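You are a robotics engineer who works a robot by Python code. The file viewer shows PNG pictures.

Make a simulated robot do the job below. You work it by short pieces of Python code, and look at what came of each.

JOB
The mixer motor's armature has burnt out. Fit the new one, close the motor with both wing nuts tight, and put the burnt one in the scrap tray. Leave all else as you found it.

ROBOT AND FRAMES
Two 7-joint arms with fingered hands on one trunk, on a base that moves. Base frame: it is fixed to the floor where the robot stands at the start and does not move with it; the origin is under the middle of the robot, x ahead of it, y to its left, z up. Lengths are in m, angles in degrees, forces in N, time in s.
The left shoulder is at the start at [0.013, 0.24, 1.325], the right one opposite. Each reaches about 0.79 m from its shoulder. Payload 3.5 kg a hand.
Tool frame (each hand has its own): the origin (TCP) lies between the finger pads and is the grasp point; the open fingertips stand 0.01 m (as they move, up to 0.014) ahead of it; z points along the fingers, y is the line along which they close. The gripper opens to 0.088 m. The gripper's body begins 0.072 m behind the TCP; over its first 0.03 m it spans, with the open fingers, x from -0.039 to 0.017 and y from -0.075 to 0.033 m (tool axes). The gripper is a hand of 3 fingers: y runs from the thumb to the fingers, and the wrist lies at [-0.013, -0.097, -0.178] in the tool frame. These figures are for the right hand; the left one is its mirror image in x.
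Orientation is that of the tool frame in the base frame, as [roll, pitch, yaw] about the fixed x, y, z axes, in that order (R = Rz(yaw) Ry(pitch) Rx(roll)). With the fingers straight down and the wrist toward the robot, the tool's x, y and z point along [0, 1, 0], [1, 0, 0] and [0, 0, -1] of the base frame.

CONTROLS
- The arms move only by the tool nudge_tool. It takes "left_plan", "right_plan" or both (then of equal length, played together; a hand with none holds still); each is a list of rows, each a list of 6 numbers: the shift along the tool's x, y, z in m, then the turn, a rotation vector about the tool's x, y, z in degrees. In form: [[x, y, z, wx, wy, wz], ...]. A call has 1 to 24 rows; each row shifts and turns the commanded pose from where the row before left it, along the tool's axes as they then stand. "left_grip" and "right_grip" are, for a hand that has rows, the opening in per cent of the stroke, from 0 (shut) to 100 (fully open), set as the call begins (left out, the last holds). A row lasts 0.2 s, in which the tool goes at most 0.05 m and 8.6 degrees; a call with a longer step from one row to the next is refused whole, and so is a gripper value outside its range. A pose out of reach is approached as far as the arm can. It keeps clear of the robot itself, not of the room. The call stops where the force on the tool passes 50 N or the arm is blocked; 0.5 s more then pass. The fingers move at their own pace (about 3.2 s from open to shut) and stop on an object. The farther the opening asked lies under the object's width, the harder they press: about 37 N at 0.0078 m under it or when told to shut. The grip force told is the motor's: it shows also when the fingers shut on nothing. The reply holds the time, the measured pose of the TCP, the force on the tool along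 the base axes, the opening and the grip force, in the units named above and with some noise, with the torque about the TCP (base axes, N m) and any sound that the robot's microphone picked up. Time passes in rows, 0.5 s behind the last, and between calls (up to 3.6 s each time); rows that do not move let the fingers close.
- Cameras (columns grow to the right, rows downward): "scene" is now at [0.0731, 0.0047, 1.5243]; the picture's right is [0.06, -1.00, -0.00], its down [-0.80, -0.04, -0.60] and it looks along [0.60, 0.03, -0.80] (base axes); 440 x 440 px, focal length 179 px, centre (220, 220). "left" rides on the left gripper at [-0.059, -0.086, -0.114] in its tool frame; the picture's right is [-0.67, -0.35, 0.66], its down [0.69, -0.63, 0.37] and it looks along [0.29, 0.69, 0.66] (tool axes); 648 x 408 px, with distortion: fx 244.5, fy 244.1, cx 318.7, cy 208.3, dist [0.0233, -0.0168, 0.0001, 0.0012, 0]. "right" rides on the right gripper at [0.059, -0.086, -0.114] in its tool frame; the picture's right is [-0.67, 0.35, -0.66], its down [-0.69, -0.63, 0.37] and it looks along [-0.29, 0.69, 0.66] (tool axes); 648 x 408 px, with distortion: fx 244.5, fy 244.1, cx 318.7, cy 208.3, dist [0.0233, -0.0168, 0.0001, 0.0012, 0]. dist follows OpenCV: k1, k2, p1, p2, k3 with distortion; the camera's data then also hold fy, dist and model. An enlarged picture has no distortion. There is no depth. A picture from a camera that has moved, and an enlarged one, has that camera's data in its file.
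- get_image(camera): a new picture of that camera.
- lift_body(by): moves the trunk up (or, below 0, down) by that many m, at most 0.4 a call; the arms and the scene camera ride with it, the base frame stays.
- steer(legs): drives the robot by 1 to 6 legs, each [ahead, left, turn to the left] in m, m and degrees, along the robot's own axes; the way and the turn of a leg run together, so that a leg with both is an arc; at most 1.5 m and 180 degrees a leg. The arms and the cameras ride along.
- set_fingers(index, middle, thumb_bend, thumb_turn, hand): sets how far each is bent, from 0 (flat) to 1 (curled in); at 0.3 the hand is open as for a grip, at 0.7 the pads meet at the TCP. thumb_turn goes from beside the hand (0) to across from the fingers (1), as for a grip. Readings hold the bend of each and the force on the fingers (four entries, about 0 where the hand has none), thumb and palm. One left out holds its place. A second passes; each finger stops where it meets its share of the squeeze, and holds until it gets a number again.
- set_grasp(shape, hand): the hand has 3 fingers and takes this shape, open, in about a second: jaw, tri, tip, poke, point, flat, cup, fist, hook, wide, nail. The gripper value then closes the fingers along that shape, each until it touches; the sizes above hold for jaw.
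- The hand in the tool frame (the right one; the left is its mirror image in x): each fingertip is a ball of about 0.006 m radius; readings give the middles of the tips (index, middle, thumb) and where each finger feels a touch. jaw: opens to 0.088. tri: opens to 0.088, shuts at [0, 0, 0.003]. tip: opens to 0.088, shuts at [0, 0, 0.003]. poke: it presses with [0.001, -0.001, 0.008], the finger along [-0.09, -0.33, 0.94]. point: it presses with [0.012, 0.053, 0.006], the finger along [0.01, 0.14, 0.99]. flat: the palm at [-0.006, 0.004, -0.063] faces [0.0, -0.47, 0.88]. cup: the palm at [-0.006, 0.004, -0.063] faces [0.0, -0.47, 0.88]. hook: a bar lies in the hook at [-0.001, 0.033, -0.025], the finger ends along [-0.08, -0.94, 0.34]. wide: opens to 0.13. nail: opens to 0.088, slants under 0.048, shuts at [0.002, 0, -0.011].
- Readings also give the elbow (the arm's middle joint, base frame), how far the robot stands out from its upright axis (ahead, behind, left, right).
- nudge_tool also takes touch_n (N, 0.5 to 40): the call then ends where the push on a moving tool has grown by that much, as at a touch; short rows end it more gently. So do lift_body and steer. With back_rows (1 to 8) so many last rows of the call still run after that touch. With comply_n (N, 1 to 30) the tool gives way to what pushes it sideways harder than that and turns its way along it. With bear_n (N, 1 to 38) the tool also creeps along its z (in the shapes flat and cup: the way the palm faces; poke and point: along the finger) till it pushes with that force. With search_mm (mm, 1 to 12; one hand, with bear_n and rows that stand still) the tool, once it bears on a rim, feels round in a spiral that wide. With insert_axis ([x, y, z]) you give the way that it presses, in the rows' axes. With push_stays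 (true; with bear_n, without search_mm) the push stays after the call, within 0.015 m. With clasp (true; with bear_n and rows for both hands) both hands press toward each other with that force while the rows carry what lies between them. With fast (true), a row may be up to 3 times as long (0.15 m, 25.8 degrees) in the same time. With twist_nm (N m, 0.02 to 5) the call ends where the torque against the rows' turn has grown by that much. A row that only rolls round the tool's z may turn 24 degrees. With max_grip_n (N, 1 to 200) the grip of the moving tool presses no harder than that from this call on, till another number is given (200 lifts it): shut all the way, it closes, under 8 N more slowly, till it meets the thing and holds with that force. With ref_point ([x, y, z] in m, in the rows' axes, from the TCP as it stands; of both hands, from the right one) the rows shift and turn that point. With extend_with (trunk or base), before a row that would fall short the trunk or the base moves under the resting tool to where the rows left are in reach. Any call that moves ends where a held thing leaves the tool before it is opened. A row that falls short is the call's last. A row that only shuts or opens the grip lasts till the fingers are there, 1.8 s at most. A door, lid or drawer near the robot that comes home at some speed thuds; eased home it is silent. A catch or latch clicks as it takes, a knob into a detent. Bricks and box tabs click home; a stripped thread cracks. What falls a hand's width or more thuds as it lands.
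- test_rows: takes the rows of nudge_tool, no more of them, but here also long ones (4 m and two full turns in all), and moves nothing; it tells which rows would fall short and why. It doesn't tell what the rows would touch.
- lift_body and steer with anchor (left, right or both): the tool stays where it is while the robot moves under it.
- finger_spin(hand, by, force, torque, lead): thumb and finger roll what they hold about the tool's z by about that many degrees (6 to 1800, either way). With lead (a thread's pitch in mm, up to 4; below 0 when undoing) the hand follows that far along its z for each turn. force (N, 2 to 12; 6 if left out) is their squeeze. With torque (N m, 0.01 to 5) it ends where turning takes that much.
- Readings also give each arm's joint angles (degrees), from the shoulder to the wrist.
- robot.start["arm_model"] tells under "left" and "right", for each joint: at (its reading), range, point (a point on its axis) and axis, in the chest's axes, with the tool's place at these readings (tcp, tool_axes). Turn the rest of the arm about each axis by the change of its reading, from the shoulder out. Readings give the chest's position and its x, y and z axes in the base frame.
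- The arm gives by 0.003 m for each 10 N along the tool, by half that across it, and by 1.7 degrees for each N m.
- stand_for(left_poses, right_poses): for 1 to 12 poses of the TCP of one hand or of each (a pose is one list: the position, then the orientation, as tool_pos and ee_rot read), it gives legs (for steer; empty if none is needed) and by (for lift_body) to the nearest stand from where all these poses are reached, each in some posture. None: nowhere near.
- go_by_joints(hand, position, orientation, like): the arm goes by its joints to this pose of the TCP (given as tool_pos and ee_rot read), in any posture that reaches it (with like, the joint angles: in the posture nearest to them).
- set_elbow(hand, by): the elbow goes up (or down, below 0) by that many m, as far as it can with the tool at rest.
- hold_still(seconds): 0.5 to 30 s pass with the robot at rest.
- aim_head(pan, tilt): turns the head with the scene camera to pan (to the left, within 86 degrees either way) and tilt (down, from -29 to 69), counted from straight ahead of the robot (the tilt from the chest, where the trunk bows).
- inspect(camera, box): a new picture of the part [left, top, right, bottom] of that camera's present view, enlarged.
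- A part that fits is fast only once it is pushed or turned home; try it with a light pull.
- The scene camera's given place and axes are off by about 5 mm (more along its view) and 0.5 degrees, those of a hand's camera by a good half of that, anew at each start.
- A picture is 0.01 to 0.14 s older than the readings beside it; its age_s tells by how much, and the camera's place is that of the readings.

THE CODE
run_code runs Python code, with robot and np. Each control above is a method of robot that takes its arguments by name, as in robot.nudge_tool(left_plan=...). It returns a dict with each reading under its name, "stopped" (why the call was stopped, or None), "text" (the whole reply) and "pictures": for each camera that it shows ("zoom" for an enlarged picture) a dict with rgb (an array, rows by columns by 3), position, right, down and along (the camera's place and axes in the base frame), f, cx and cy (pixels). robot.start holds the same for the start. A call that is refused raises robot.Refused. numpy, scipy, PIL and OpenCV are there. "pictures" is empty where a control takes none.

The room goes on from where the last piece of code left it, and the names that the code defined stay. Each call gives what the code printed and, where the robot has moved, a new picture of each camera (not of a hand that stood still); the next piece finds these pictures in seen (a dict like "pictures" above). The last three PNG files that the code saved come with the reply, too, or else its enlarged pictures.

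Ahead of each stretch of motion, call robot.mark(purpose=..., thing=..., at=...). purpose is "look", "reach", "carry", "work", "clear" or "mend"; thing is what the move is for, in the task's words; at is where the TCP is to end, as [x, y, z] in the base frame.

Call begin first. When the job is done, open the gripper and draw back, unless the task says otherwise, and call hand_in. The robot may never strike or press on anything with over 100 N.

Request:
begin()

```text
The code runs in /workdir/runs/start0.
time_s: 0.0
left_tool_pos: [0.3772, 0.1488, 0.9847]
left_ee_rot: [-179.7, 0.0, 90.0]
left_force: [-0.9, 1.5, 0.4]
left_torque: [0.0, 0.02, -0.01]
left_opening: 0.0876
left_grip_force: 0.0
left_shape: jaw
left_bend: [0.3, 0.3, 0.3, 0.97]
left_finger forces: [0.1, 0.0, 0.0, 0.0, 0.0, 0.0]
left_fingertips: [[-0.0044, 0.0486, 0.0014], [0.0092, 0.0499, 0.003], [-0.0008, -0.0502, 0.0014]]
left_joint angles: [1.1, 3.2, -18.0, 125.6, 26.9, -109.3, 52.0]
left_elbow: [0.0421, 0.2489, 1.0248]
right_tool_pos: [0.391, -0.1026, 1.0535]
right_ee_rot: [-179.9, 0.0, 90.0]
right_force: [0.9, 0.2, -0.2]
right_torque: [-0.02, 0.01, -0.01]
right_opening: 0.0877
right_grip_force: 0.0
right_shape: jaw
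right_bend: [0.3, 0.3, 0.3, 0.97]
right_finger forces: [0.0, 0.0, 0.0, 0.0, 0.0, 0.1]
right_fingertips: [[0.0046, 0.0492, 0.0023], [-0.0089, 0.0501, 0.003], [0.0005, -0.05, 0.0007]]
right_joint angles: [13.0, -4.3, -20.2, 126.3, 33.1, -130.8, 64.2]
right_elbow: [0.1025, -0.2037, 1.0391]
trunk travel left (down, up): [-0.398, 0.057]
robot x, y, heading: [0.0016, 0.0017, 0.1]
stands out: [0.456, 0.23, 0.309, 0.3]
chest position: [-0.0263, 0.0004, 1.3238]
chest axes: [[0.9999, 0.0, -0.0106], [0.0, 1.0, -0.0002], [0.0106, 0.0002, 0.9999]]
head pan, tilt: [3.2, 52.4]
at 0 s; pictures: scene, right, left
```

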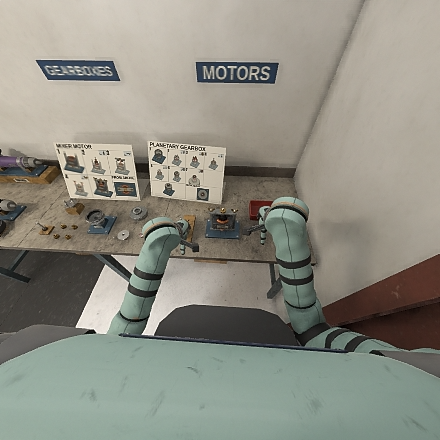

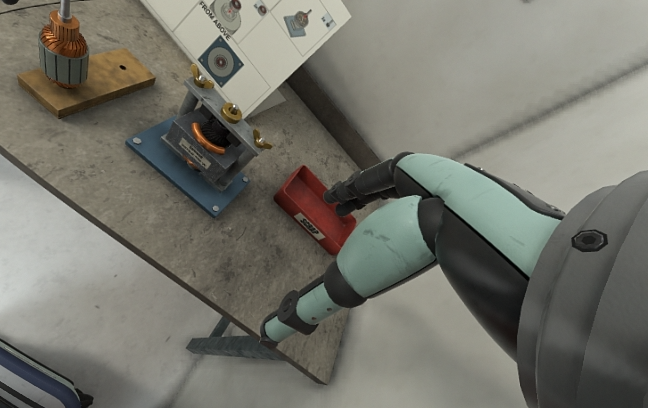

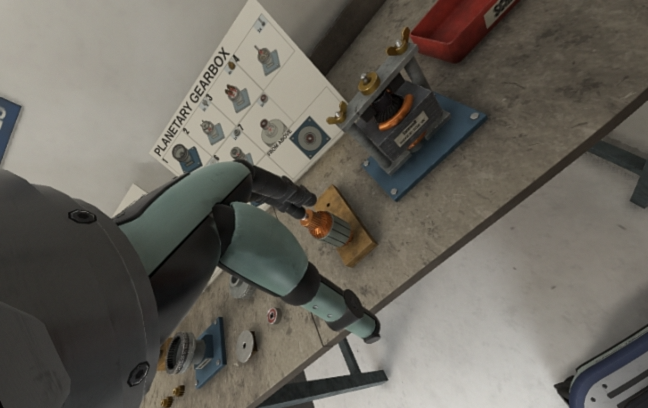

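```python
from PIL import Image
import cv2
def sv(p,name,scale=1):
    im=Image.fromarray(p['rgb'] if isinstance(p,dict) else p)
    if scale!=1: im=im.resize((int(im.width*scale),int(im.height*scale)),Image.LANCZOS)
    im.save(name)
r=robot.inspect(camera='scene',box=[50,135,145,210]); print(r['text']); print({k:v for k,v in r['pictures']['zoom'].items() if k!='rgb'}, r['pictures']['zoom']['rgb'].shape); sv(r['pictures']['zoom'],'a.png',2)
r=robot.inspect(camera='scene',box=[170,180,280,260]); sv(r['pictures']['zoom'],'b.png',2)
r=robot.inspect(camera='right',box=[110,40,300,230]); sv(r['pictures']['zoom'],'c.png',2)
print(robot.start.keys()); print(robot.start['arm_model'])
```

```text
4.63 times; it has an f, cx and cy of its own
{'position': array([0.0731, 0.0047, 1.5243]), 'right': array([ 5.660e-02, -9.984e-01, -4.000e-04]), 'down': array([-0.7977, -0.045 , -0.6014]), 'along': array([ 0.6004,  0.0344, -0.799 ]), 'f': 827.0, 'cx': 787.4, 'cy': 440.0, 'age_s': 0.027} (440, 440, 3)
dict_keys(['stopped', 'text', 'time_s', 'left_tool_pos', 'left_ee_rot', 'left_force', 'left_torque', 'left_opening', 'left_grip_force', 'left_shape', 'left_bend', 'left_finger forces', 'left_fingertips', 'left_joint angles', 'left_elbow', 'right_tool_pos', 'right_ee_rot', 'right_force', 'right_torque', 'right_opening', 'right_grip_force', 'right_shape', 'right_bend', 'right_finger forces', 'right_fingertips', 'right_joint angles', 'right_elbow', 'trunk travel left (down, up)', 'robot x, y, heading', 'stands out', 'chest position', 'chest axes', 'head pan, tilt', 'pictures', 'arm_model'])
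{'left': {'at': [1.1, 3.24, -18.04, 125.63, 26.88, -109.31, 51.97], 'range': [[-66.0, 170.0], [-23.0, 147.0], [-147.0, 147.0], [2.0, 144.0], [-164.0, 164.0], [-164.0, 164.0], [-172.0, 172.0]], 'point': [[0.0387, 0.1727, 0.0012], [0.0391, 0.2401, 0.0012], [0.0409, 0.2452, -0.0889], [0.0724, 0.2481, -0.2993], [0.1584, 0.2177, -0.2695], [0.3061, 0.1616, -0.1563], [0.3397, 0.1616, -0.1999]], 'axis': [[0.0003, -0.9553, -0.2957], [0.9998, -0.0057, 0.0193], [-0.0196, -0.0567, 0.9982], [-0.314, -0.9475, -0.06], [-0.7601, 0.2887, -0.5822], [-0.8454, -0.5337, -0.02], [-0.61, -0.0006, 0.7924]], 'slides': [False, False, False, False, False, False, False], 'tcp': [0.4049, 0.149, -0.3332], 'tool_axes': [[-0.0003, 1.0, 0.0005], [1.0, 0.0003, 0.0103], [0.0103, 0.0005, -0.9999]]}, 'right': {'at': [12.97, -4.29, -20.22, 126.26, 33.07, -130.82, 64.23], 'range': [[-66.0, 170.0], [-23.0, 147.0], [-147.0, 147.0], [2.0, 144.0], [-164.0, 164.0], [-164.0, 164.0], [-172.0, 172.0]], 'point': [[0.0387, -0.1733, 0.0011], [0.0432, -0.2405, 0.0016], [0.0621, -0.2331, -0.0864], [0.1319, -0.2041, -0.2853], [0.2059, -0.1698, -0.2348], [0.3207, -0.1156, -0.0876], [0.3543, -0.1156, -0.1312]], 'axis': [[-0.0003, -0.9554, 0.2953], [-0.9743, -0.0663, -0.2153], [0.2097, 0.0821, -0.9743], [0.4139, -0.9103, 0.0124], [0.5903, 0.2787, 0.7575], [0.923, -0.3765, 0.0795], [0.6102, 0.0001, -0.7923]], 'slides': [False, False, False, False, False, False, False], 'tcp': [0.4194, -0.1029, -0.2644], 'tool_axes': [[0.0, 1.0, 0.0001], [1.0, 0.0, 0.0105], [0.0105, 0.0001, -0.9999]]}}
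at 0 s; pictures: a.png, b.png, c.png
```

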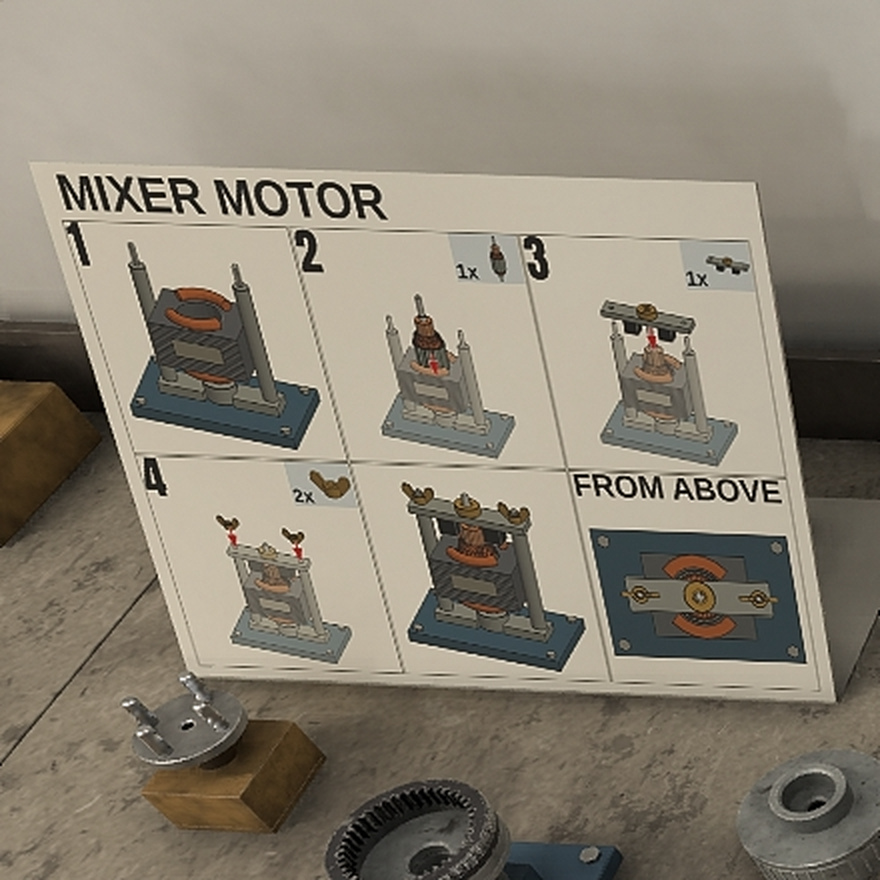

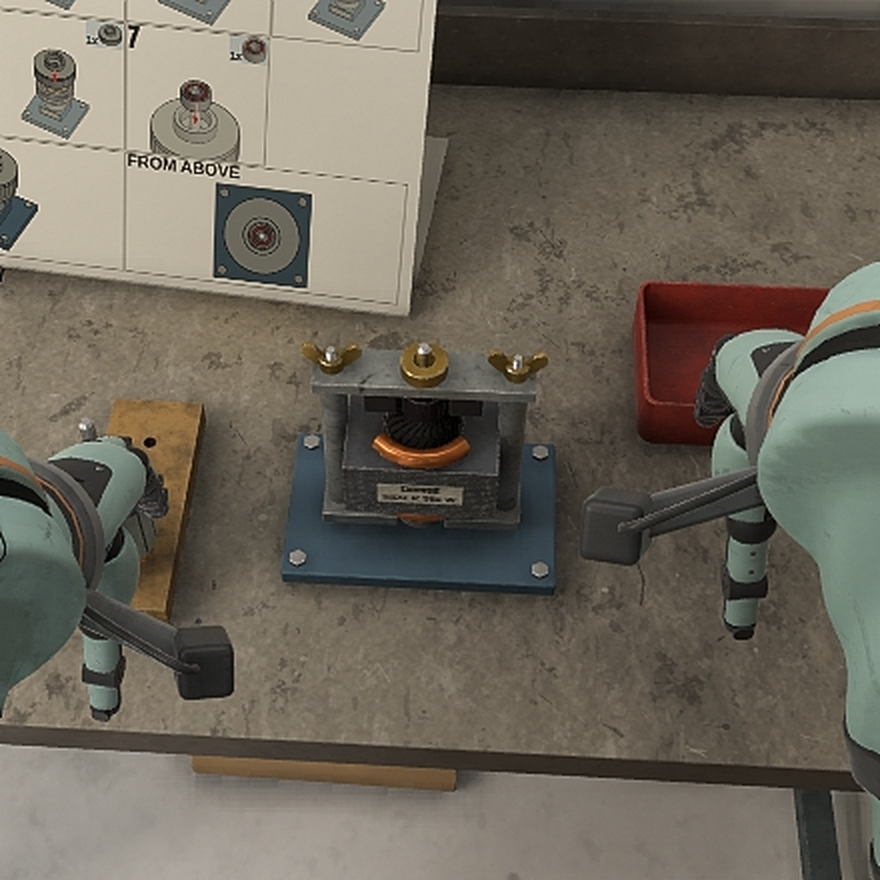

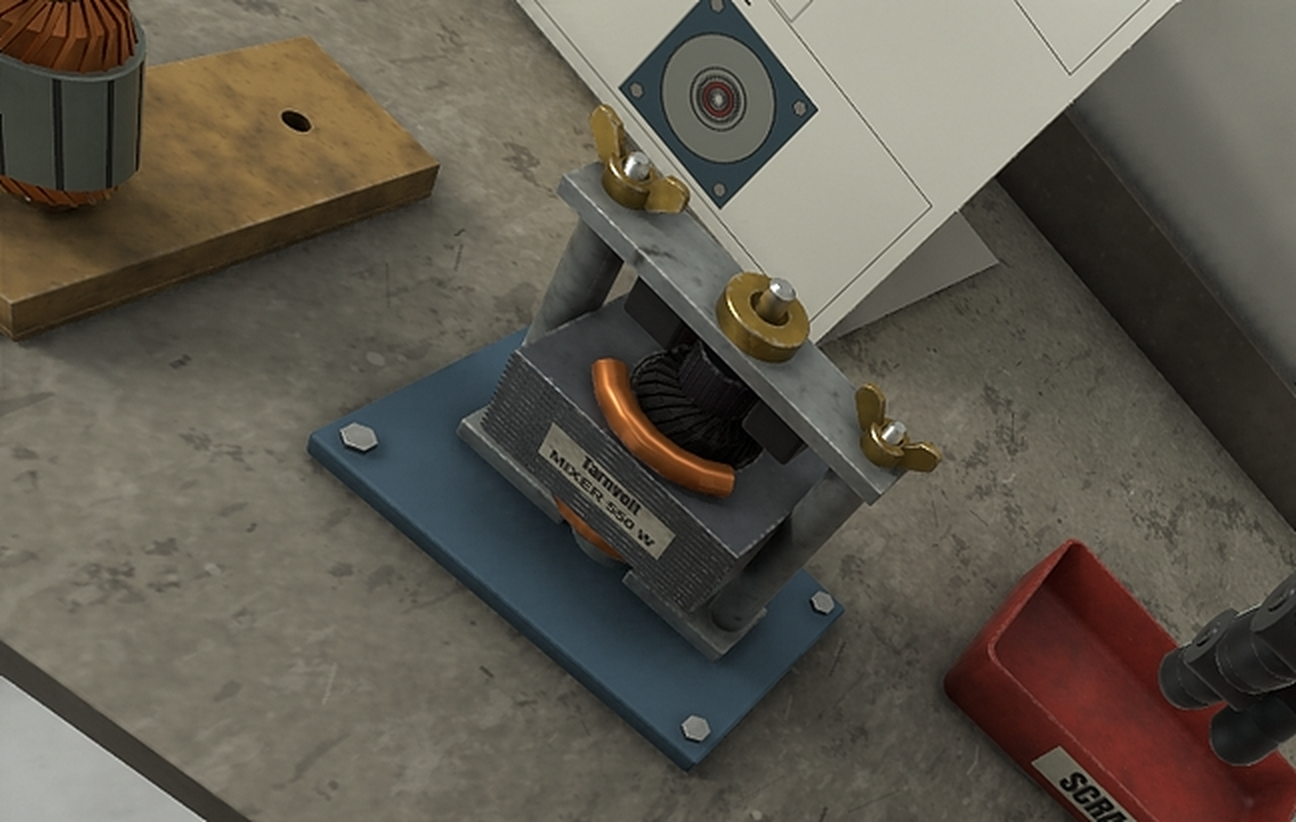

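```python
Z={}
def zoom(cam,box,key,scale=2):
    r=robot.inspect(camera=cam,box=box); p=r['pictures']['zoom']; p=dict(p); p['scale']=scale; Z[key]=p; sv(p,key+'.png',scale); return p
zoom('scene',[58,148,100,182],'card1')
zoom('scene',[92,150,136,182],'card2')
zoom('scene',[90,170,140,204],'card3')
```

```text
at 0 s; pictures: card1.png, card2.png, card3.png
```

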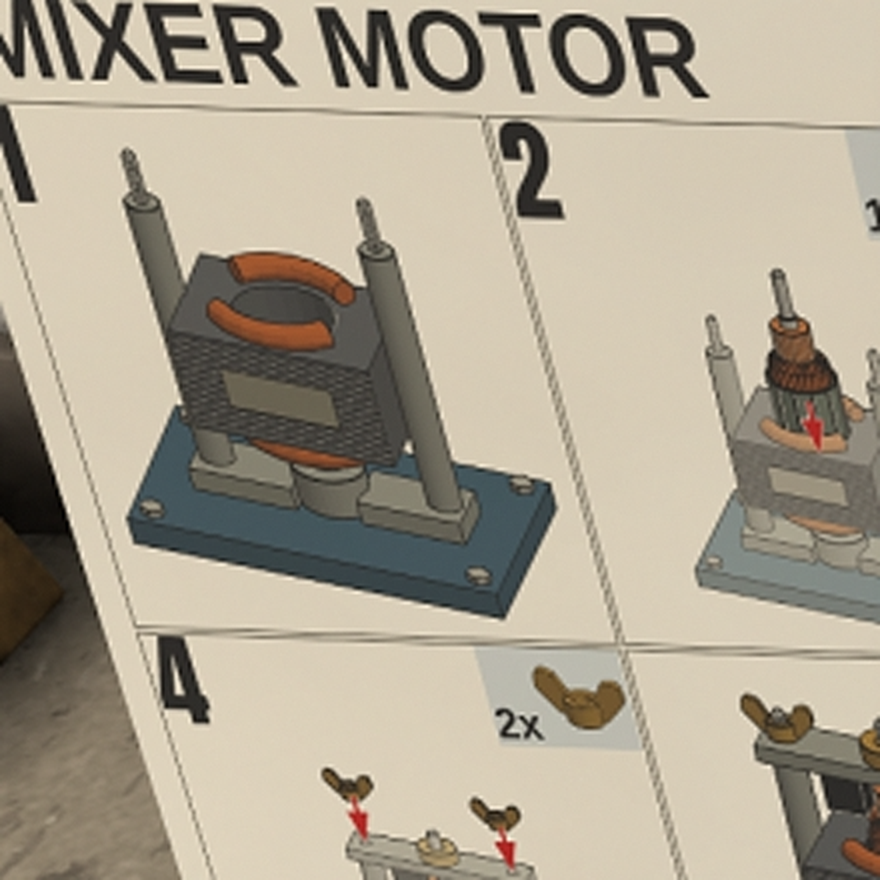

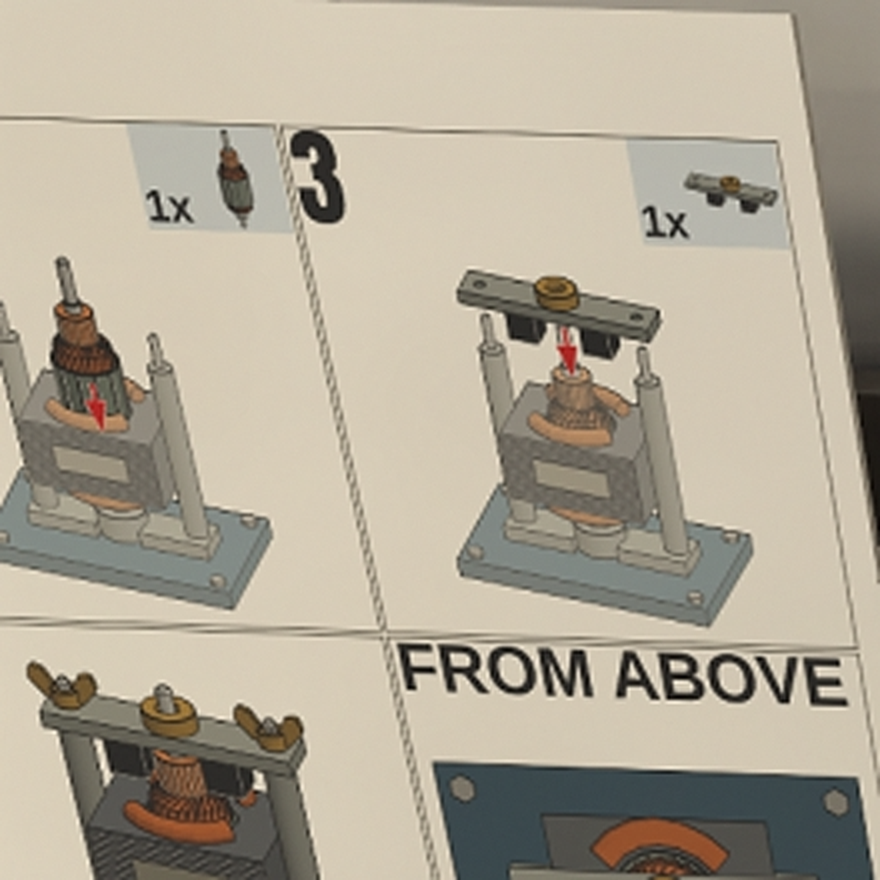

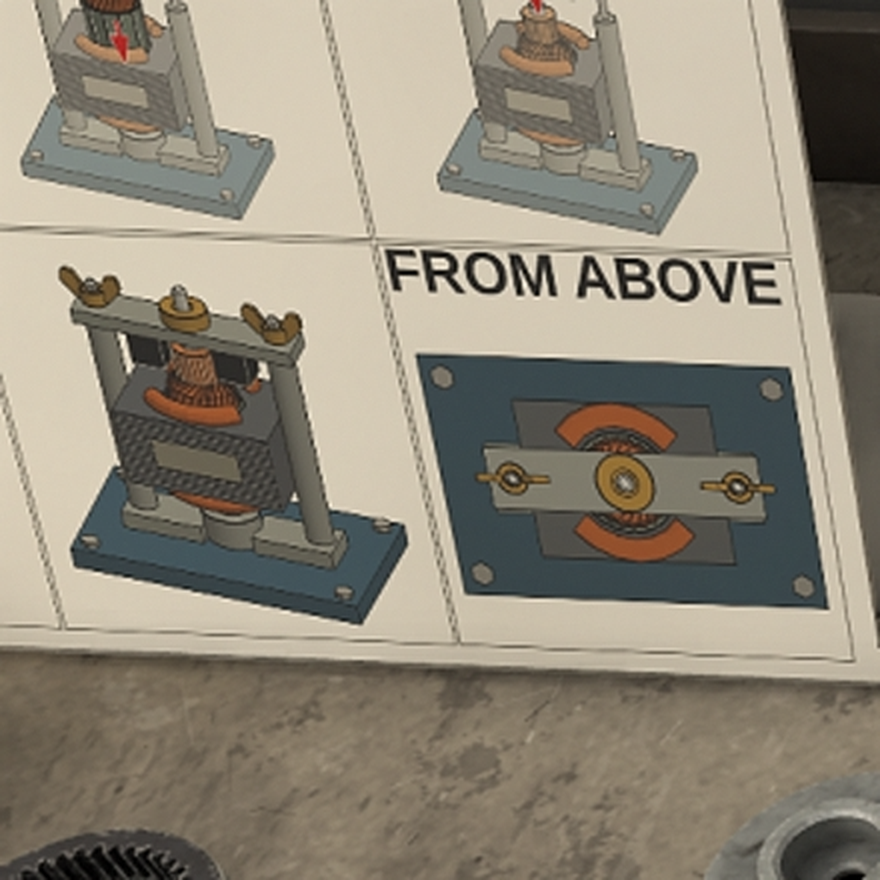

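```python
zoom('scene',[198,195,248,245],'s1')
zoom('right',[165,55,285,165],'r1')
zoom('left',[315,20,465,150],'l1')
for k in ['s1','r1','l1']: print({a:b for a,b in Z[k].items() if a!='rgb'})
```

```text
{'position': array([0.0731, 0.0047, 1.5243]), 'right': array([ 5.660e-02, -9.984e-01, -4.000e-04]), 'down': array([-0.7977, -0.045 , -0.6014]), 'along': array([ 0.6004,  0.0344, -0.799 ]), 'f': 1571.4, 'cx': 193.6, 'cy': 220.0, 'age_s': 0.027, 'scale': 2}
{'position': array([ 0.3065, -0.044 ,  1.1677]), 'right': array([ 0.3485, -0.6698,  0.6557]), 'down': array([-0.6308, -0.685 , -0.3645]), 'along': array([ 0.6933, -0.2866, -0.6612]), 'f': 917.1, 'cx': 674.0, 'cy': 572.2, 'age_s': 0.034, 'scale': 2}
{'position': array([0.2923, 0.0904, 1.0989]), 'right': array([-0.3498, -0.6701, -0.6547]), 'down': array([-0.6304,  0.6854, -0.3646]), 'along': array([ 0.6929,  0.2852, -0.6622]), 'f': 776.8, 'cx': 99.6, 'cy': 594.6, 'age_s': 0.045, 'scale': 2}
at 0 s; pictures: s1.png, r1.png, l1.png
```

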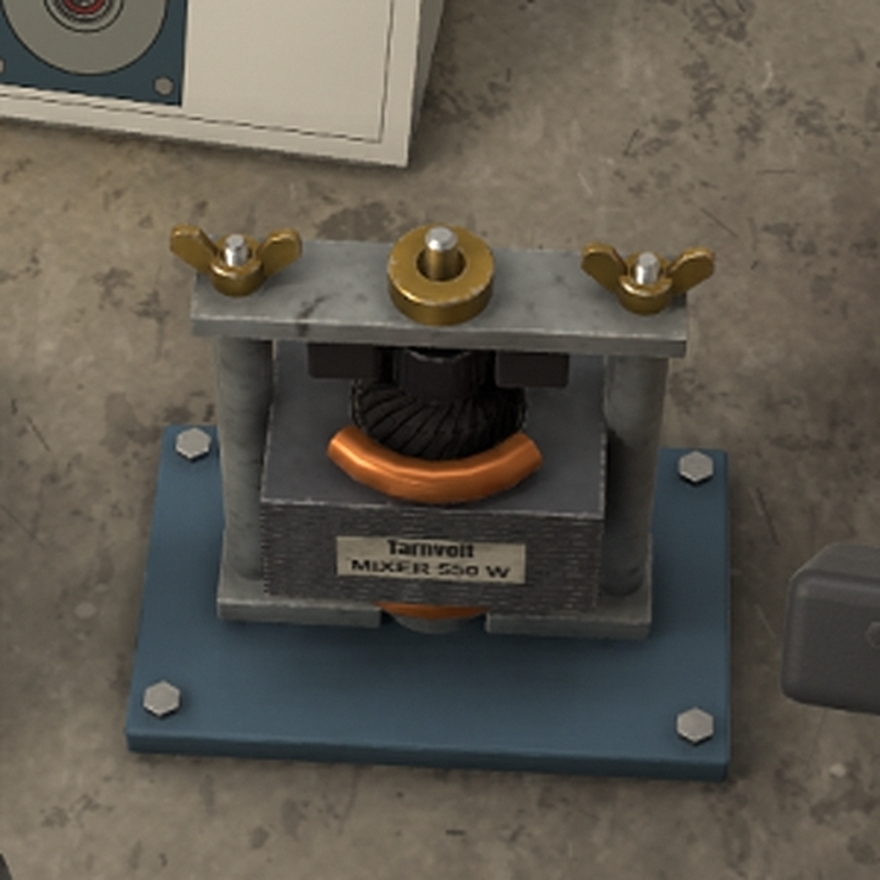

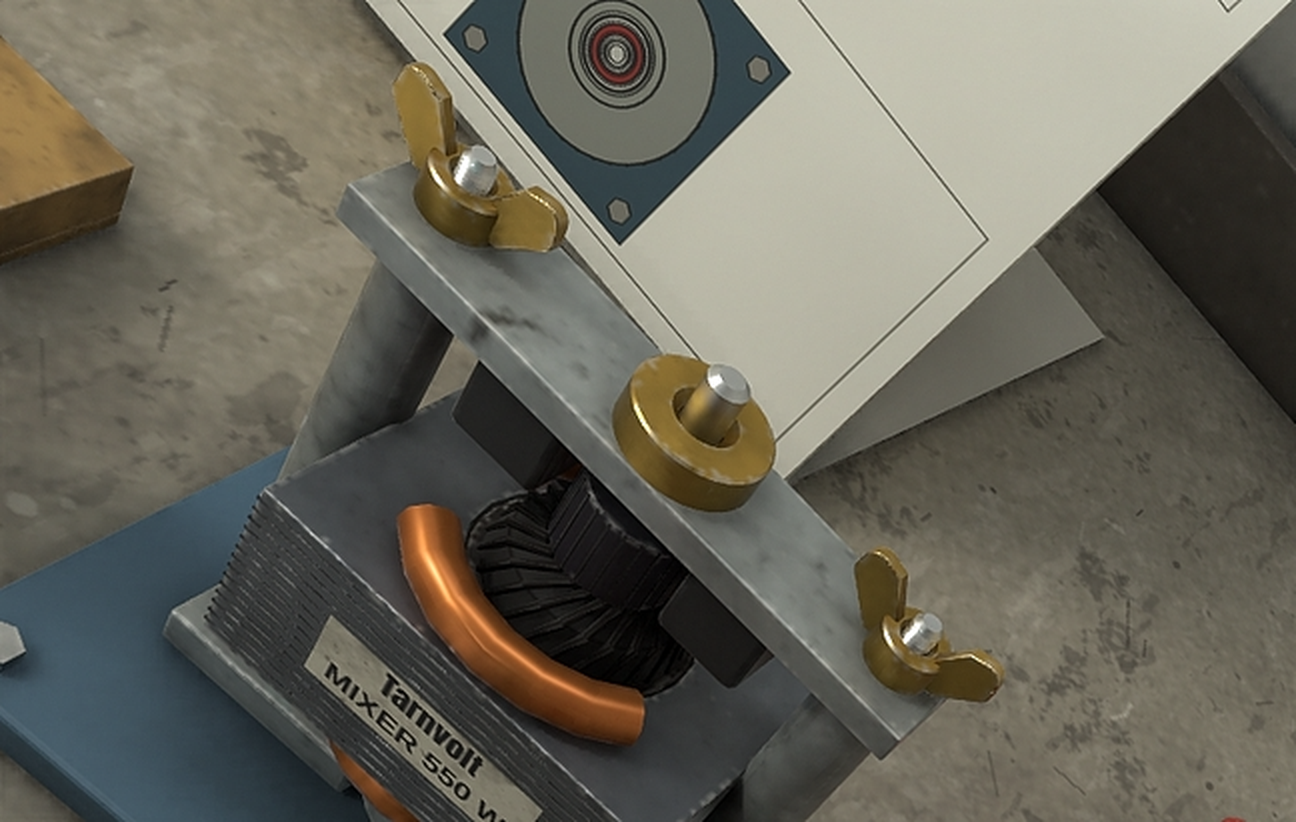

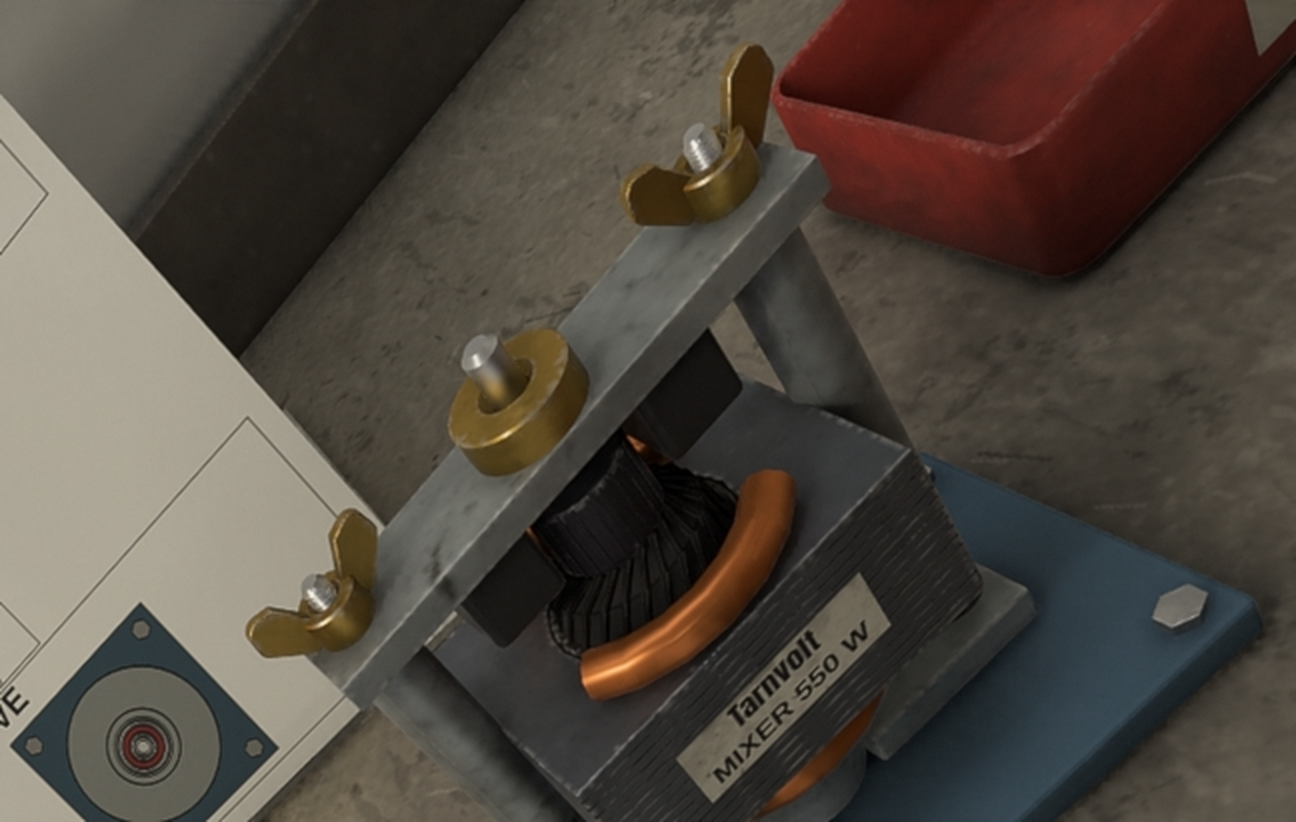

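```python
np.set_printoptions(precision=4,suppress=True)
def ray(k,u,v):
    p=Z[k]; s=p['scale']; u=u/s; v=v/s
    d=p['along']+p['right']*(u-p['cx'])/p['f']+p['down']*(v-p['cy'])/p['f']
    return np.array(p['position'],float),d/np.linalg.norm(d)
def tri(*obs):
    A=np.zeros((3,3));b=np.zeros(3);R=[]
    for o in obs:
        p,d=ray(*o);M=np.eye(3)-np.outer(d,d);A+=M;b+=M@p;R.append((p,M))
    x=np.linalg.solve(A,b)
    return x,np.array([np.linalg.norm(M@(x-p)) for p,M in R])*1000
def onz(k,u,v,z):
    p,d=ray(k,u,v);return p+d*(z-p[2])/d[2]
def proj(k,X):
    p=Z[k];d=np.array(X)-p['position'];z=d@p['along']
    return np.array([p['cx']+p['f']*(d@p['right'])/z,p['cy']+p['f']*(d@p['down'])/z])*p['scale']
pts={'studL':[('s1',236,241),('r1',482,157),('l1',313,584)],
'studR':[('s1',648,259),('r1',930,624),('l1',696,134)],
'shaft':[('s1',441,235),('r1',731,383),('l1',478,351)],
'brFL':[('s1',192,320),('r1',349,186),('l1',344,691)],
'brFR':[('s1',686,341),('r1',899,739),('l1',815,156)],
'brFLb':[('s1',193,334),('r1',337,214),('l1',361,712)],
'brFRb':[('s1',685,356),('r1',879,758),('l1',831,188)],
'statFL':[('s1',262,501),('r1',264,492),('l1',578,796)],
'statFR':[('s1',604,516),('l1',911,449)],
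'boltFR':[('s1',695,724),('l1',1179,606)],
}
for k,o in pts.items():
    print(k,*tri(*o), '| hand only', *(tri(*o[1:]) if len(o)>2 else []))
zoom('right',[0,0,170,125],'r2')
zoom('left',[275,170,395,275],'l2')
zoom('right',[250,145,390,265],'r3')
```

```text
studL [0.5836 0.0785 0.9207] [6.8908 4.3879 3.3747] | hand only [0.5805 0.0814 0.9213] [1.6582 1.6582]
studR [ 0.5903 -0.0268  0.9153] [5.1423 4.383  0.9212] | hand only [ 0.5839 -0.0231  0.9194] [0.7224 0.7224]
shaft [0.5883 0.0265 0.9226] [6.0364 4.39   2.0218] | hand only [0.5835 0.0295 0.925 ] [1.0171 1.0171]
brFL [0.5676 0.0886 0.9084] [6.7799 3.7535 3.6646] | hand only [0.5665 0.0919 0.9077] [1.3491 1.3491]
brFR [ 0.5763 -0.0377  0.901 ] [4.8639 4.0775 0.8448] | hand only [ 0.5706 -0.034   0.9052] [0.4531 0.4531]
brFLb [0.5688 0.0891 0.9008] [7.1143 3.847  3.7572] | hand only [0.5674 0.0925 0.9001] [1.1529 1.1529]
brFRb [ 0.577  -0.0378  0.8931] [5.1686 4.4987 0.7574] | hand only [ 0.5701 -0.0338  0.8981] [0.4785 0.4785]
statFL [0.5461 0.0707 0.8604] [6.9634 3.7271 3.4448] | hand only [0.5439 0.0737 0.8603] [0.5386 0.5386]
statFR [ 0.567  -0.025   0.8383] [0.5743 0.5743] | hand only
boltFR [ 0.5574 -0.0567  0.749 ] [0.6151 0.6151] | hand only
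at 0 s; pictures: r2.png, l2.png, r3.png
```

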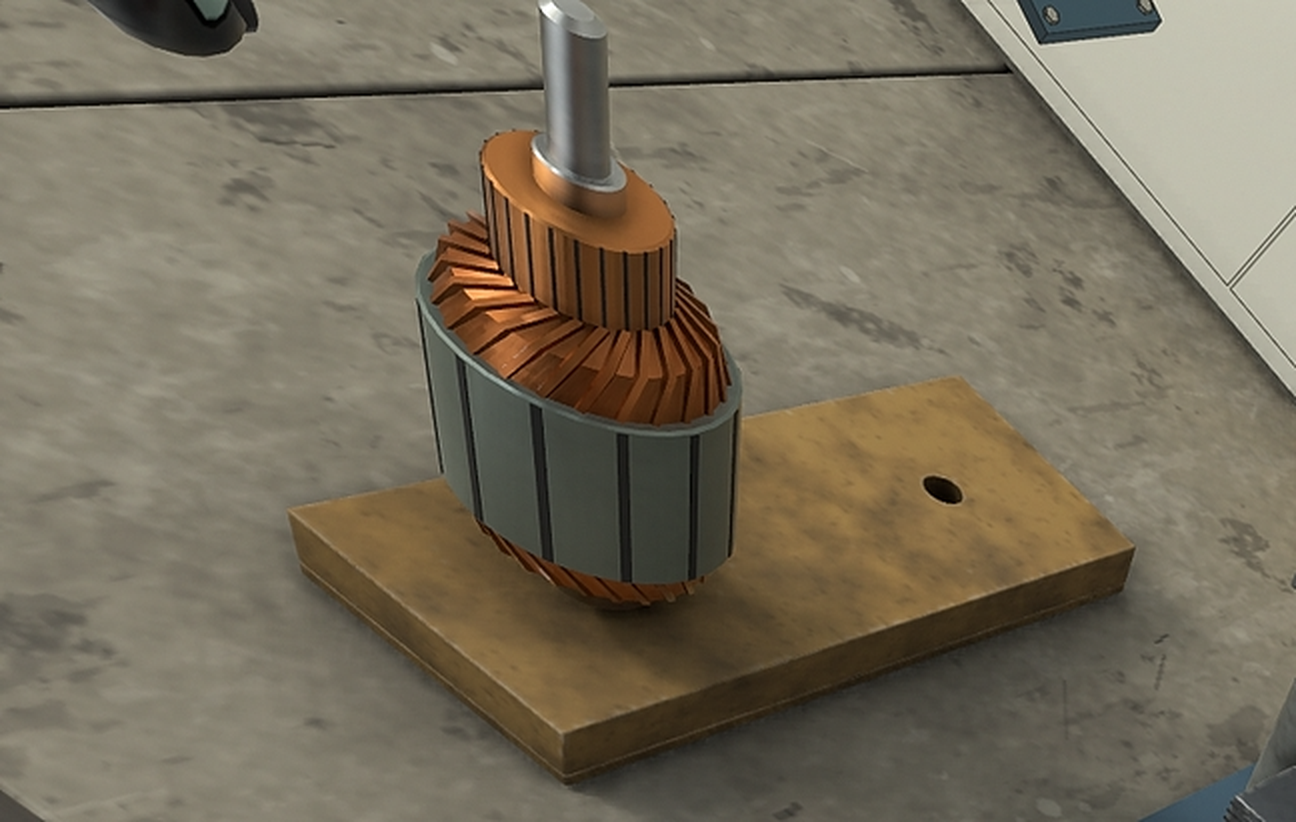

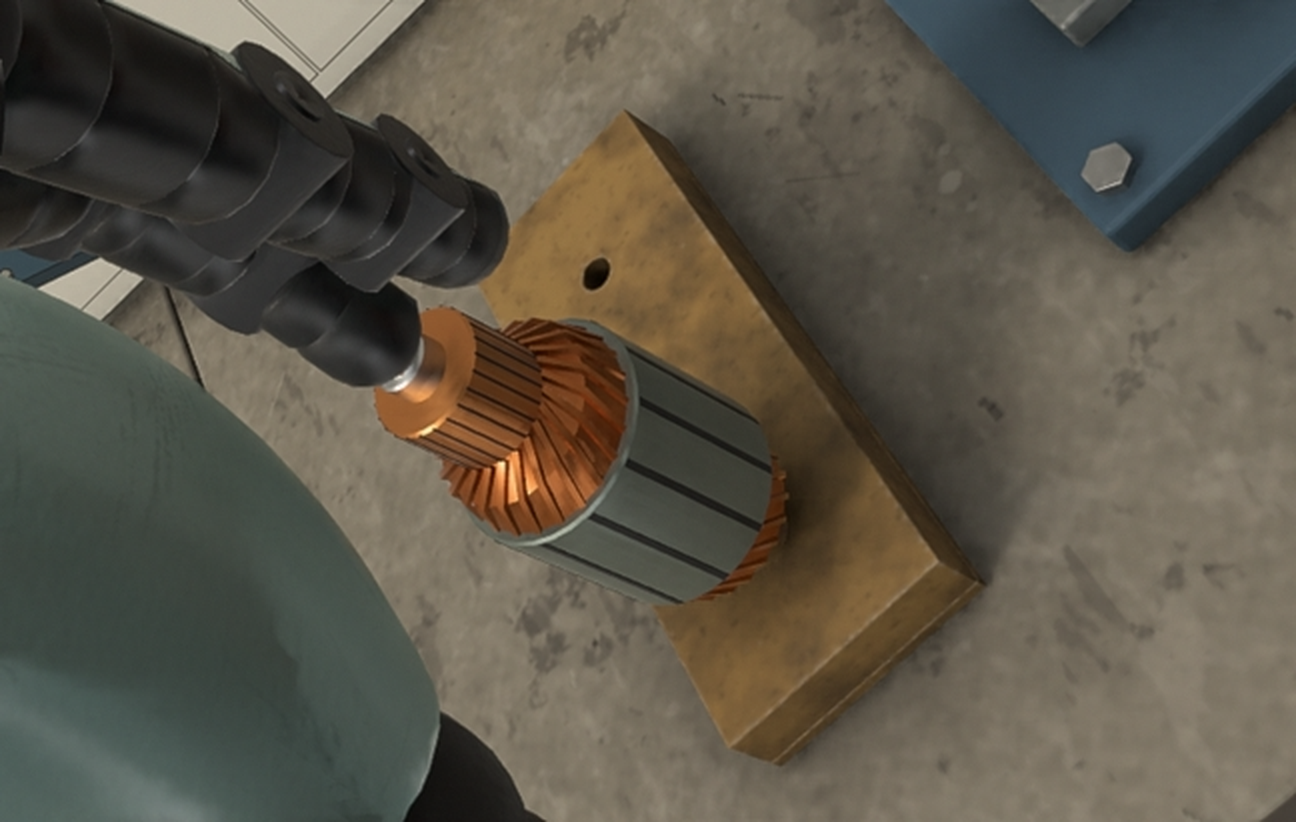

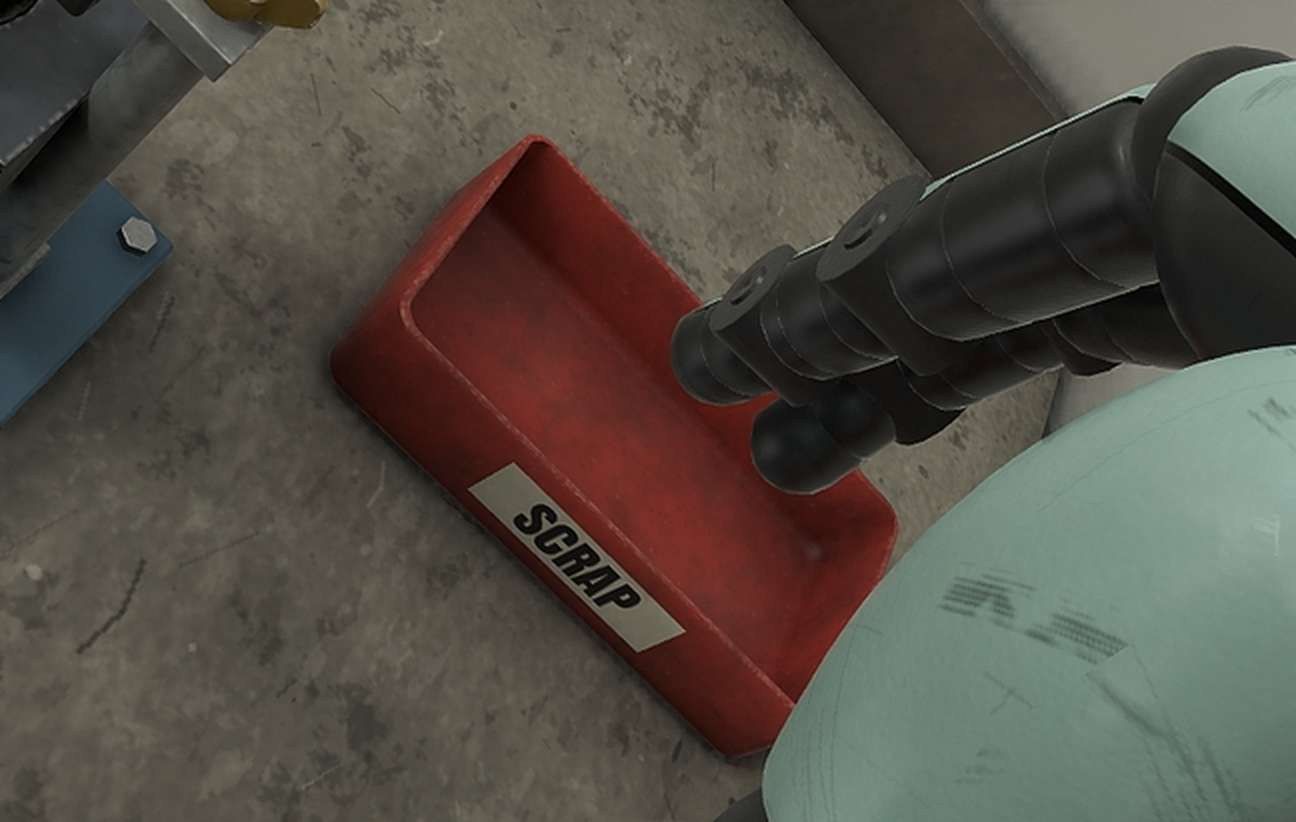

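```python
zoom('right',[110,50,300,230],'r4')
zoom('left',[315,10,515,210],'l4')
zoom('scene',[172,190,262,262],'s4')
```

```text
at 0 s; pictures: r4.png, l4.png, s4.png
```

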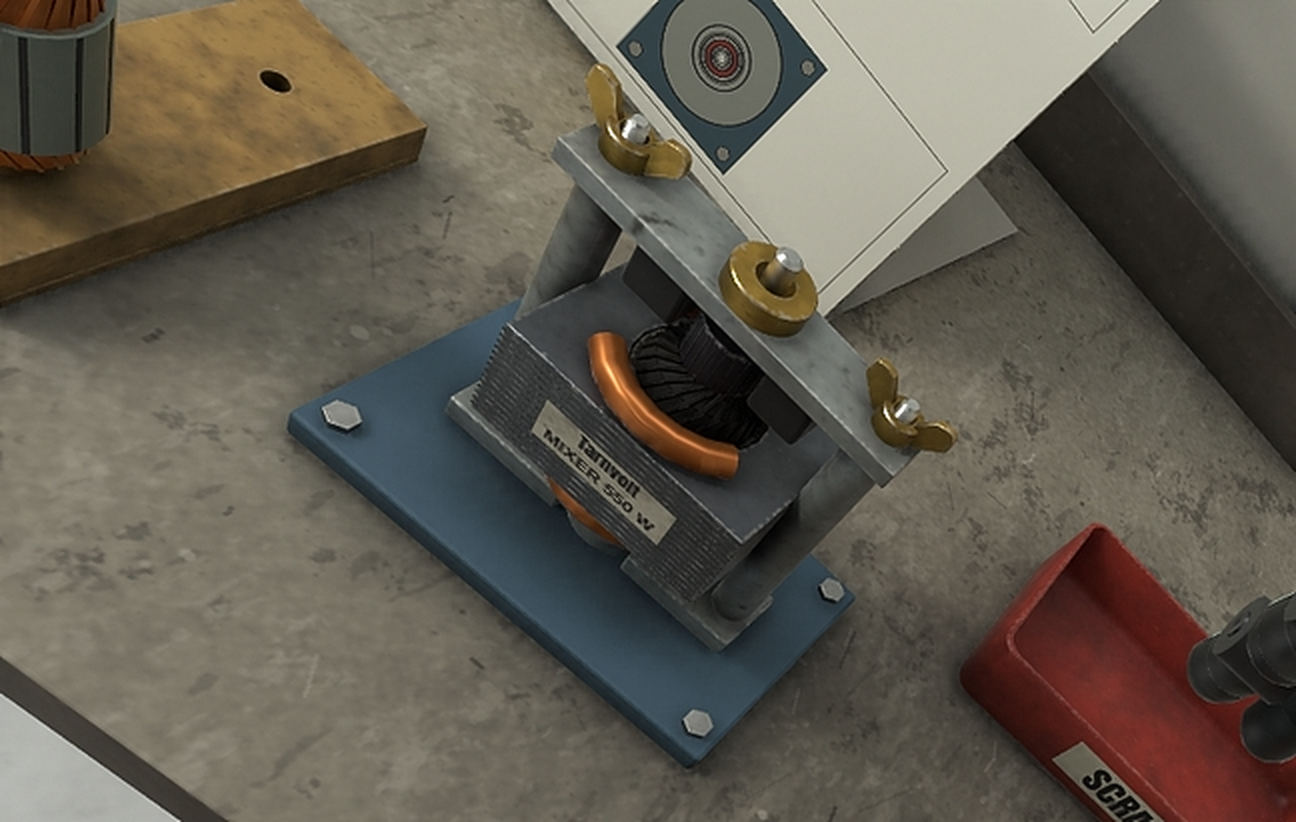

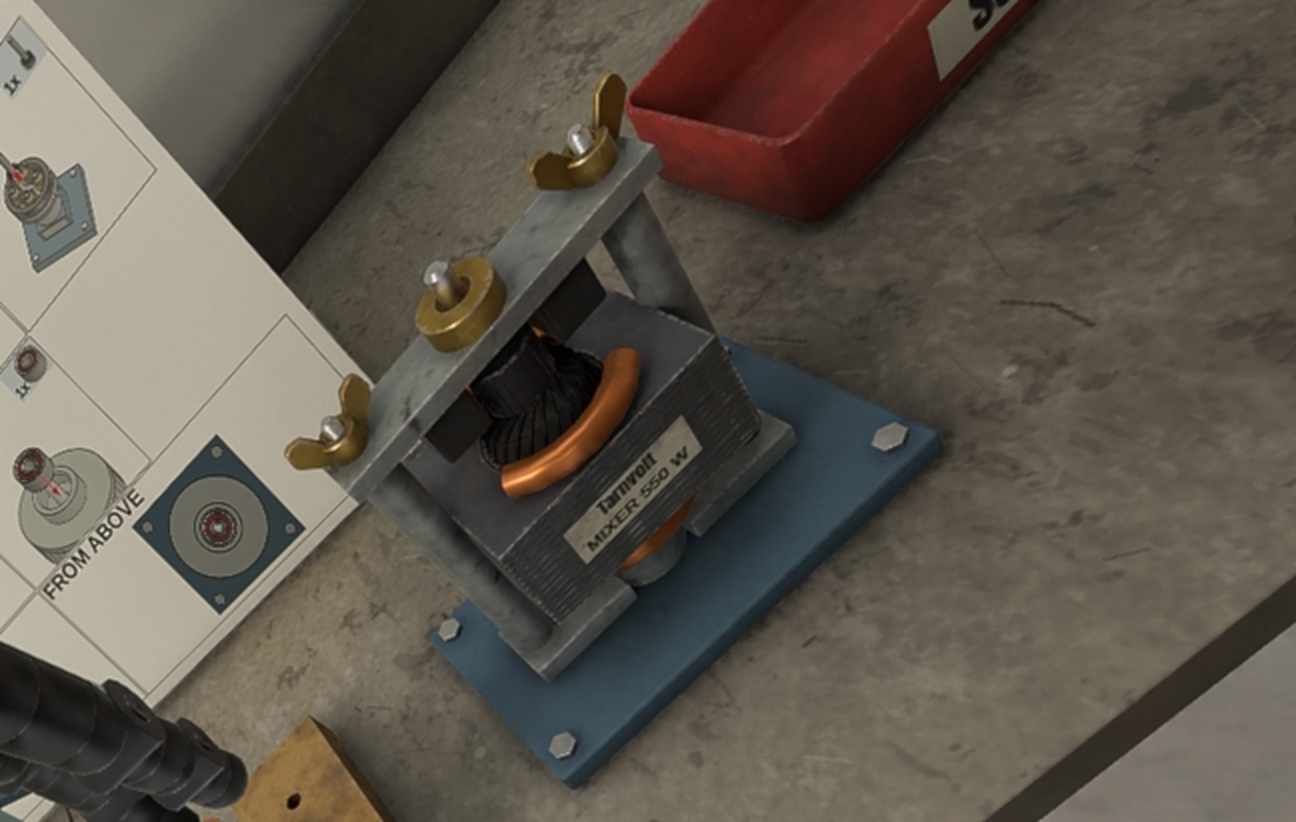

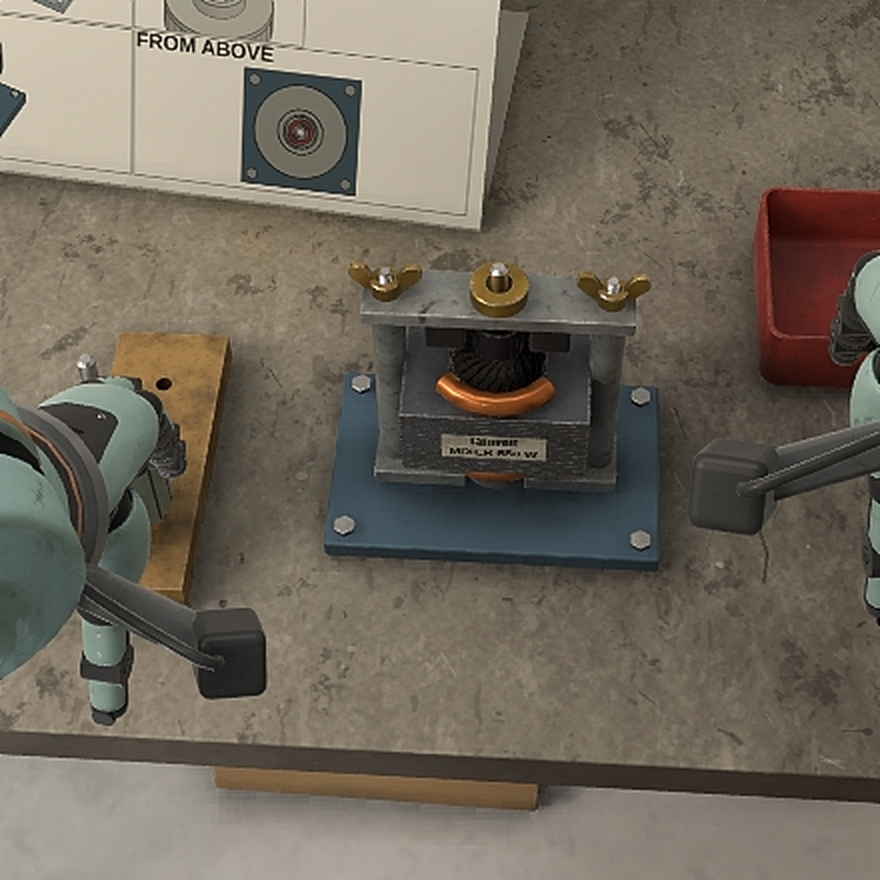

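```python
from scipy.spatial.transform import Rotation as Rot
from scipy.optimize import least_squares
CAM={'s':0,'r':1,'l':2}
off=np.zeros((3,6))
def campose(k,o=None):
    p=Z[k]; o=(off if o is None else o)[CAM[k[0]]]
    R=np.array([p['right'],p['down'],p['along']]).T
    u,_,vt=np.linalg.svd(R);R=u@vt
    return np.array(p['position'])+R@o[:3], R@Rot.from_rotvec(o[3:]).as_matrix()
def ray(k,u,v):
    p=Z[k]; s=p['scale']; c,R=campose(k)
    d=R@np.array([(u/s-p['cx'])/p['f'],(v/s-p['cy'])/p['f'],1]); return c,d/np.linalg.norm(d)
def proj(k,X,o=None):
    p=Z[k];c,R=campose(k,o);d=R.T@(np.array(X)-c)
    return np.array([p['cx']+p['f']*d[0]/d[2],p['cy']+p['f']*d[1]/d[2]])*p['scale']
pts['statFR']=[('s1',604,516),('l1',911,449),('r4',741,544)]
pts['boltFR']=[('s1',695,724),('l1',1179,605),('r4',697,722)]
pts['boltFL']=[('s1',161,697),('l4',562,745),('r4',341,414)]
pts['boltBL']=[('s1',193,442),('l4',449,629)]
pts['boltBR']=[('s1',696,465),('r4',833,589)]
pts['hole']=[('s4',164,384),('r2',943,490),('l2',596,274)]
pts['blkBR']=[('s4',229,337),('r2',1135,548),('l2',627,110)]
pts['blkFR']=[('s4',185,591),('r2',566,733),('l2',939,562)]
pts['blkFL']=[('r2',289,512),('l2',732,747)]
pts['blkFRb']=[('r2',568,785),('l2',985,584)]
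pts['blkFLb']=[('r2',302,572),('l2',781,767)]
pts['blkBL']=[('s4',120,332),('r2',963,377)]
pts['cardc']=[('s4',300,132),('r1',616,54),('l1',143,746)]
pts['cardcorner']=[('s4',477,69),('r1',987,239),('l1',248,418)]
pts['labTL']=[('s1',336,536),('r1',331,616),('l1',677,758)]
pts['labTR']=[('s1',526,544),('r4',676,517),('l1',861,573)]
pts['scrapBL']=[('r3',468,489),('l4',941,80)]
pts['scrapTL']=[('r3',514,463),('l4',928,27)]
level=[['studL','studR'],['brFL','brFR'],['brFLb','brFRb'],['statFL','statFR'],['boltFR','boltFL','boltBL','boltBR'],['hole','blkBR','blkFR','blkFL','blkBL'],['blkFRb','blkFLb'],['labTL','labTR']]
known=[]  # (key,u,v,X,sigma_px)
prior_pts={}
def BA(verbose=True):
    global off,P
    names=list(pts)
    x0=np.concatenate([off.ravel()]+[tri(*pts[n])[0] for n in names])
    sig=np.array([[.004,.004,.007]+[np.radians(.5)]*3,[.0025,.0025,.004]+[np.radians(.3)]*3,[.0025,.0025,.004]+[np.radians(.3)]*3])
    def f(x):
        o=x[:18].reshape(3,6);X=dict(zip(names,x[18:].reshape(-1,3)));r=[(o/sig).ravel()]
        for n in names:
            for k,u,v in pts[n]:
                dist=np.linalg.norm(X[n]-Z[k]['position']); spx=np.hypot(1.5,0.0002*Z[k]['f']*Z[k]['scale']/dist)
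                r.append((proj(k,X[n],o)-[u,v])/spx)
        for k,u,v,Xk,s in known: r.append((proj(k,Xk,o)-[u,v])/s)
        for n,(Xp,s) in prior_pts.items(): r.append((X[n]-Xp)/s)
        for g in level:
            z=np.array([X[n][2] for n in g]); r.append((z-z.mean())/0.0003)
        return np.concatenate(r)
    s=least_squares(f,x0,loss='soft_l1',x_scale=1e-3)
    off=s.x[:18].reshape(3,6);P=dict(zip(names,s.x[18:].reshape(-1,3)))
    print('cost',s.cost); print(off[:,:3]*1000,np.degrees(off[:,3:]))
    if verbose:
        for n in names: print(n,P[n],tri(*pts[n])[1].round(1))
BA()
```

```text
cost 13.330693606187477
[[-2.8395  1.5936 -2.7145]
 [-0.7341  0.3042  4.6339]
 [-0.5494 -1.4698 -3.3707]] [[-0.1617 -0.3388 -0.0711]
 [ 0.0493 -0.0283 -0.0024]
 [-0.032  -0.0826  0.2429]]
studL [0.5801 0.0795 0.9225] [0.3 0.3 0.5]
studR [ 0.5803 -0.0241  0.9225] [0.2 0.1 0.1]
shaft [0.5813 0.0277 0.9271] [0.2 0.1 0.1]
brFL [0.5661 0.0899 0.9086] [0.3 0.3 0.1]
brFR [ 0.5667 -0.0347  0.9086] [0.4 0.3 0.3]
brFLb [0.5672 0.0904 0.901 ] [0.3 0.1 0.2]
brFRb [ 0.5671 -0.0347  0.9011] [0.2 0.2 0. ]
statFL [0.5446 0.0721 0.8605] [0.1 0.2 0.1]
statFR [ 0.5451 -0.017   0.8605] [0.2 0.1 0.4]
boltFR [ 0.5352 -0.0467  0.7775] [0.1 0.3 0.2]
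boltFL [0.5349 0.1025 0.7775] [0.2 0.1 0.2]
boltBL [0.6244 0.1025 0.7775] [0.1 0.1]
boltBR [ 0.6247 -0.0468  0.7775] [0.2 0.2]
hole [0.6146 0.2072 0.7809] [0.2 0.2 0.1]
blkBR [0.6484 0.177  0.7809] [0.1 0.2 0.2]
blkFR [0.4907 0.1769 0.7809] [0.8 0.6 0.7]
blkFL [0.49   0.2357 0.7809] [0. 0.]
blkFRb [0.4907 0.177  0.7623] [0.2 0.2]
blkFLb [0.4901 0.2363 0.7623] [0. 0.]
blkBL [0.6495 0.2361 0.7809] [0.5 0.5]
cardc [0.7796 0.1519 0.8069] [0.2 0.2 0.1]
cardcorner [0.7942 0.0505 0.8479] [0.  0.1 0.1]
labTL [0.5437 0.0524 0.848 ] [0.4 0.2 0.2]
labTR [0.5438 0.0028 0.848 ] [0.  0.3 0.4]
scrapBL [ 0.6451 -0.1715  0.7736] [0.1 0.1]
scrapTL [ 0.6461 -0.1721  0.7961] [0. 0.]
at 0 s; pictures: none, as the robot has not moved
```

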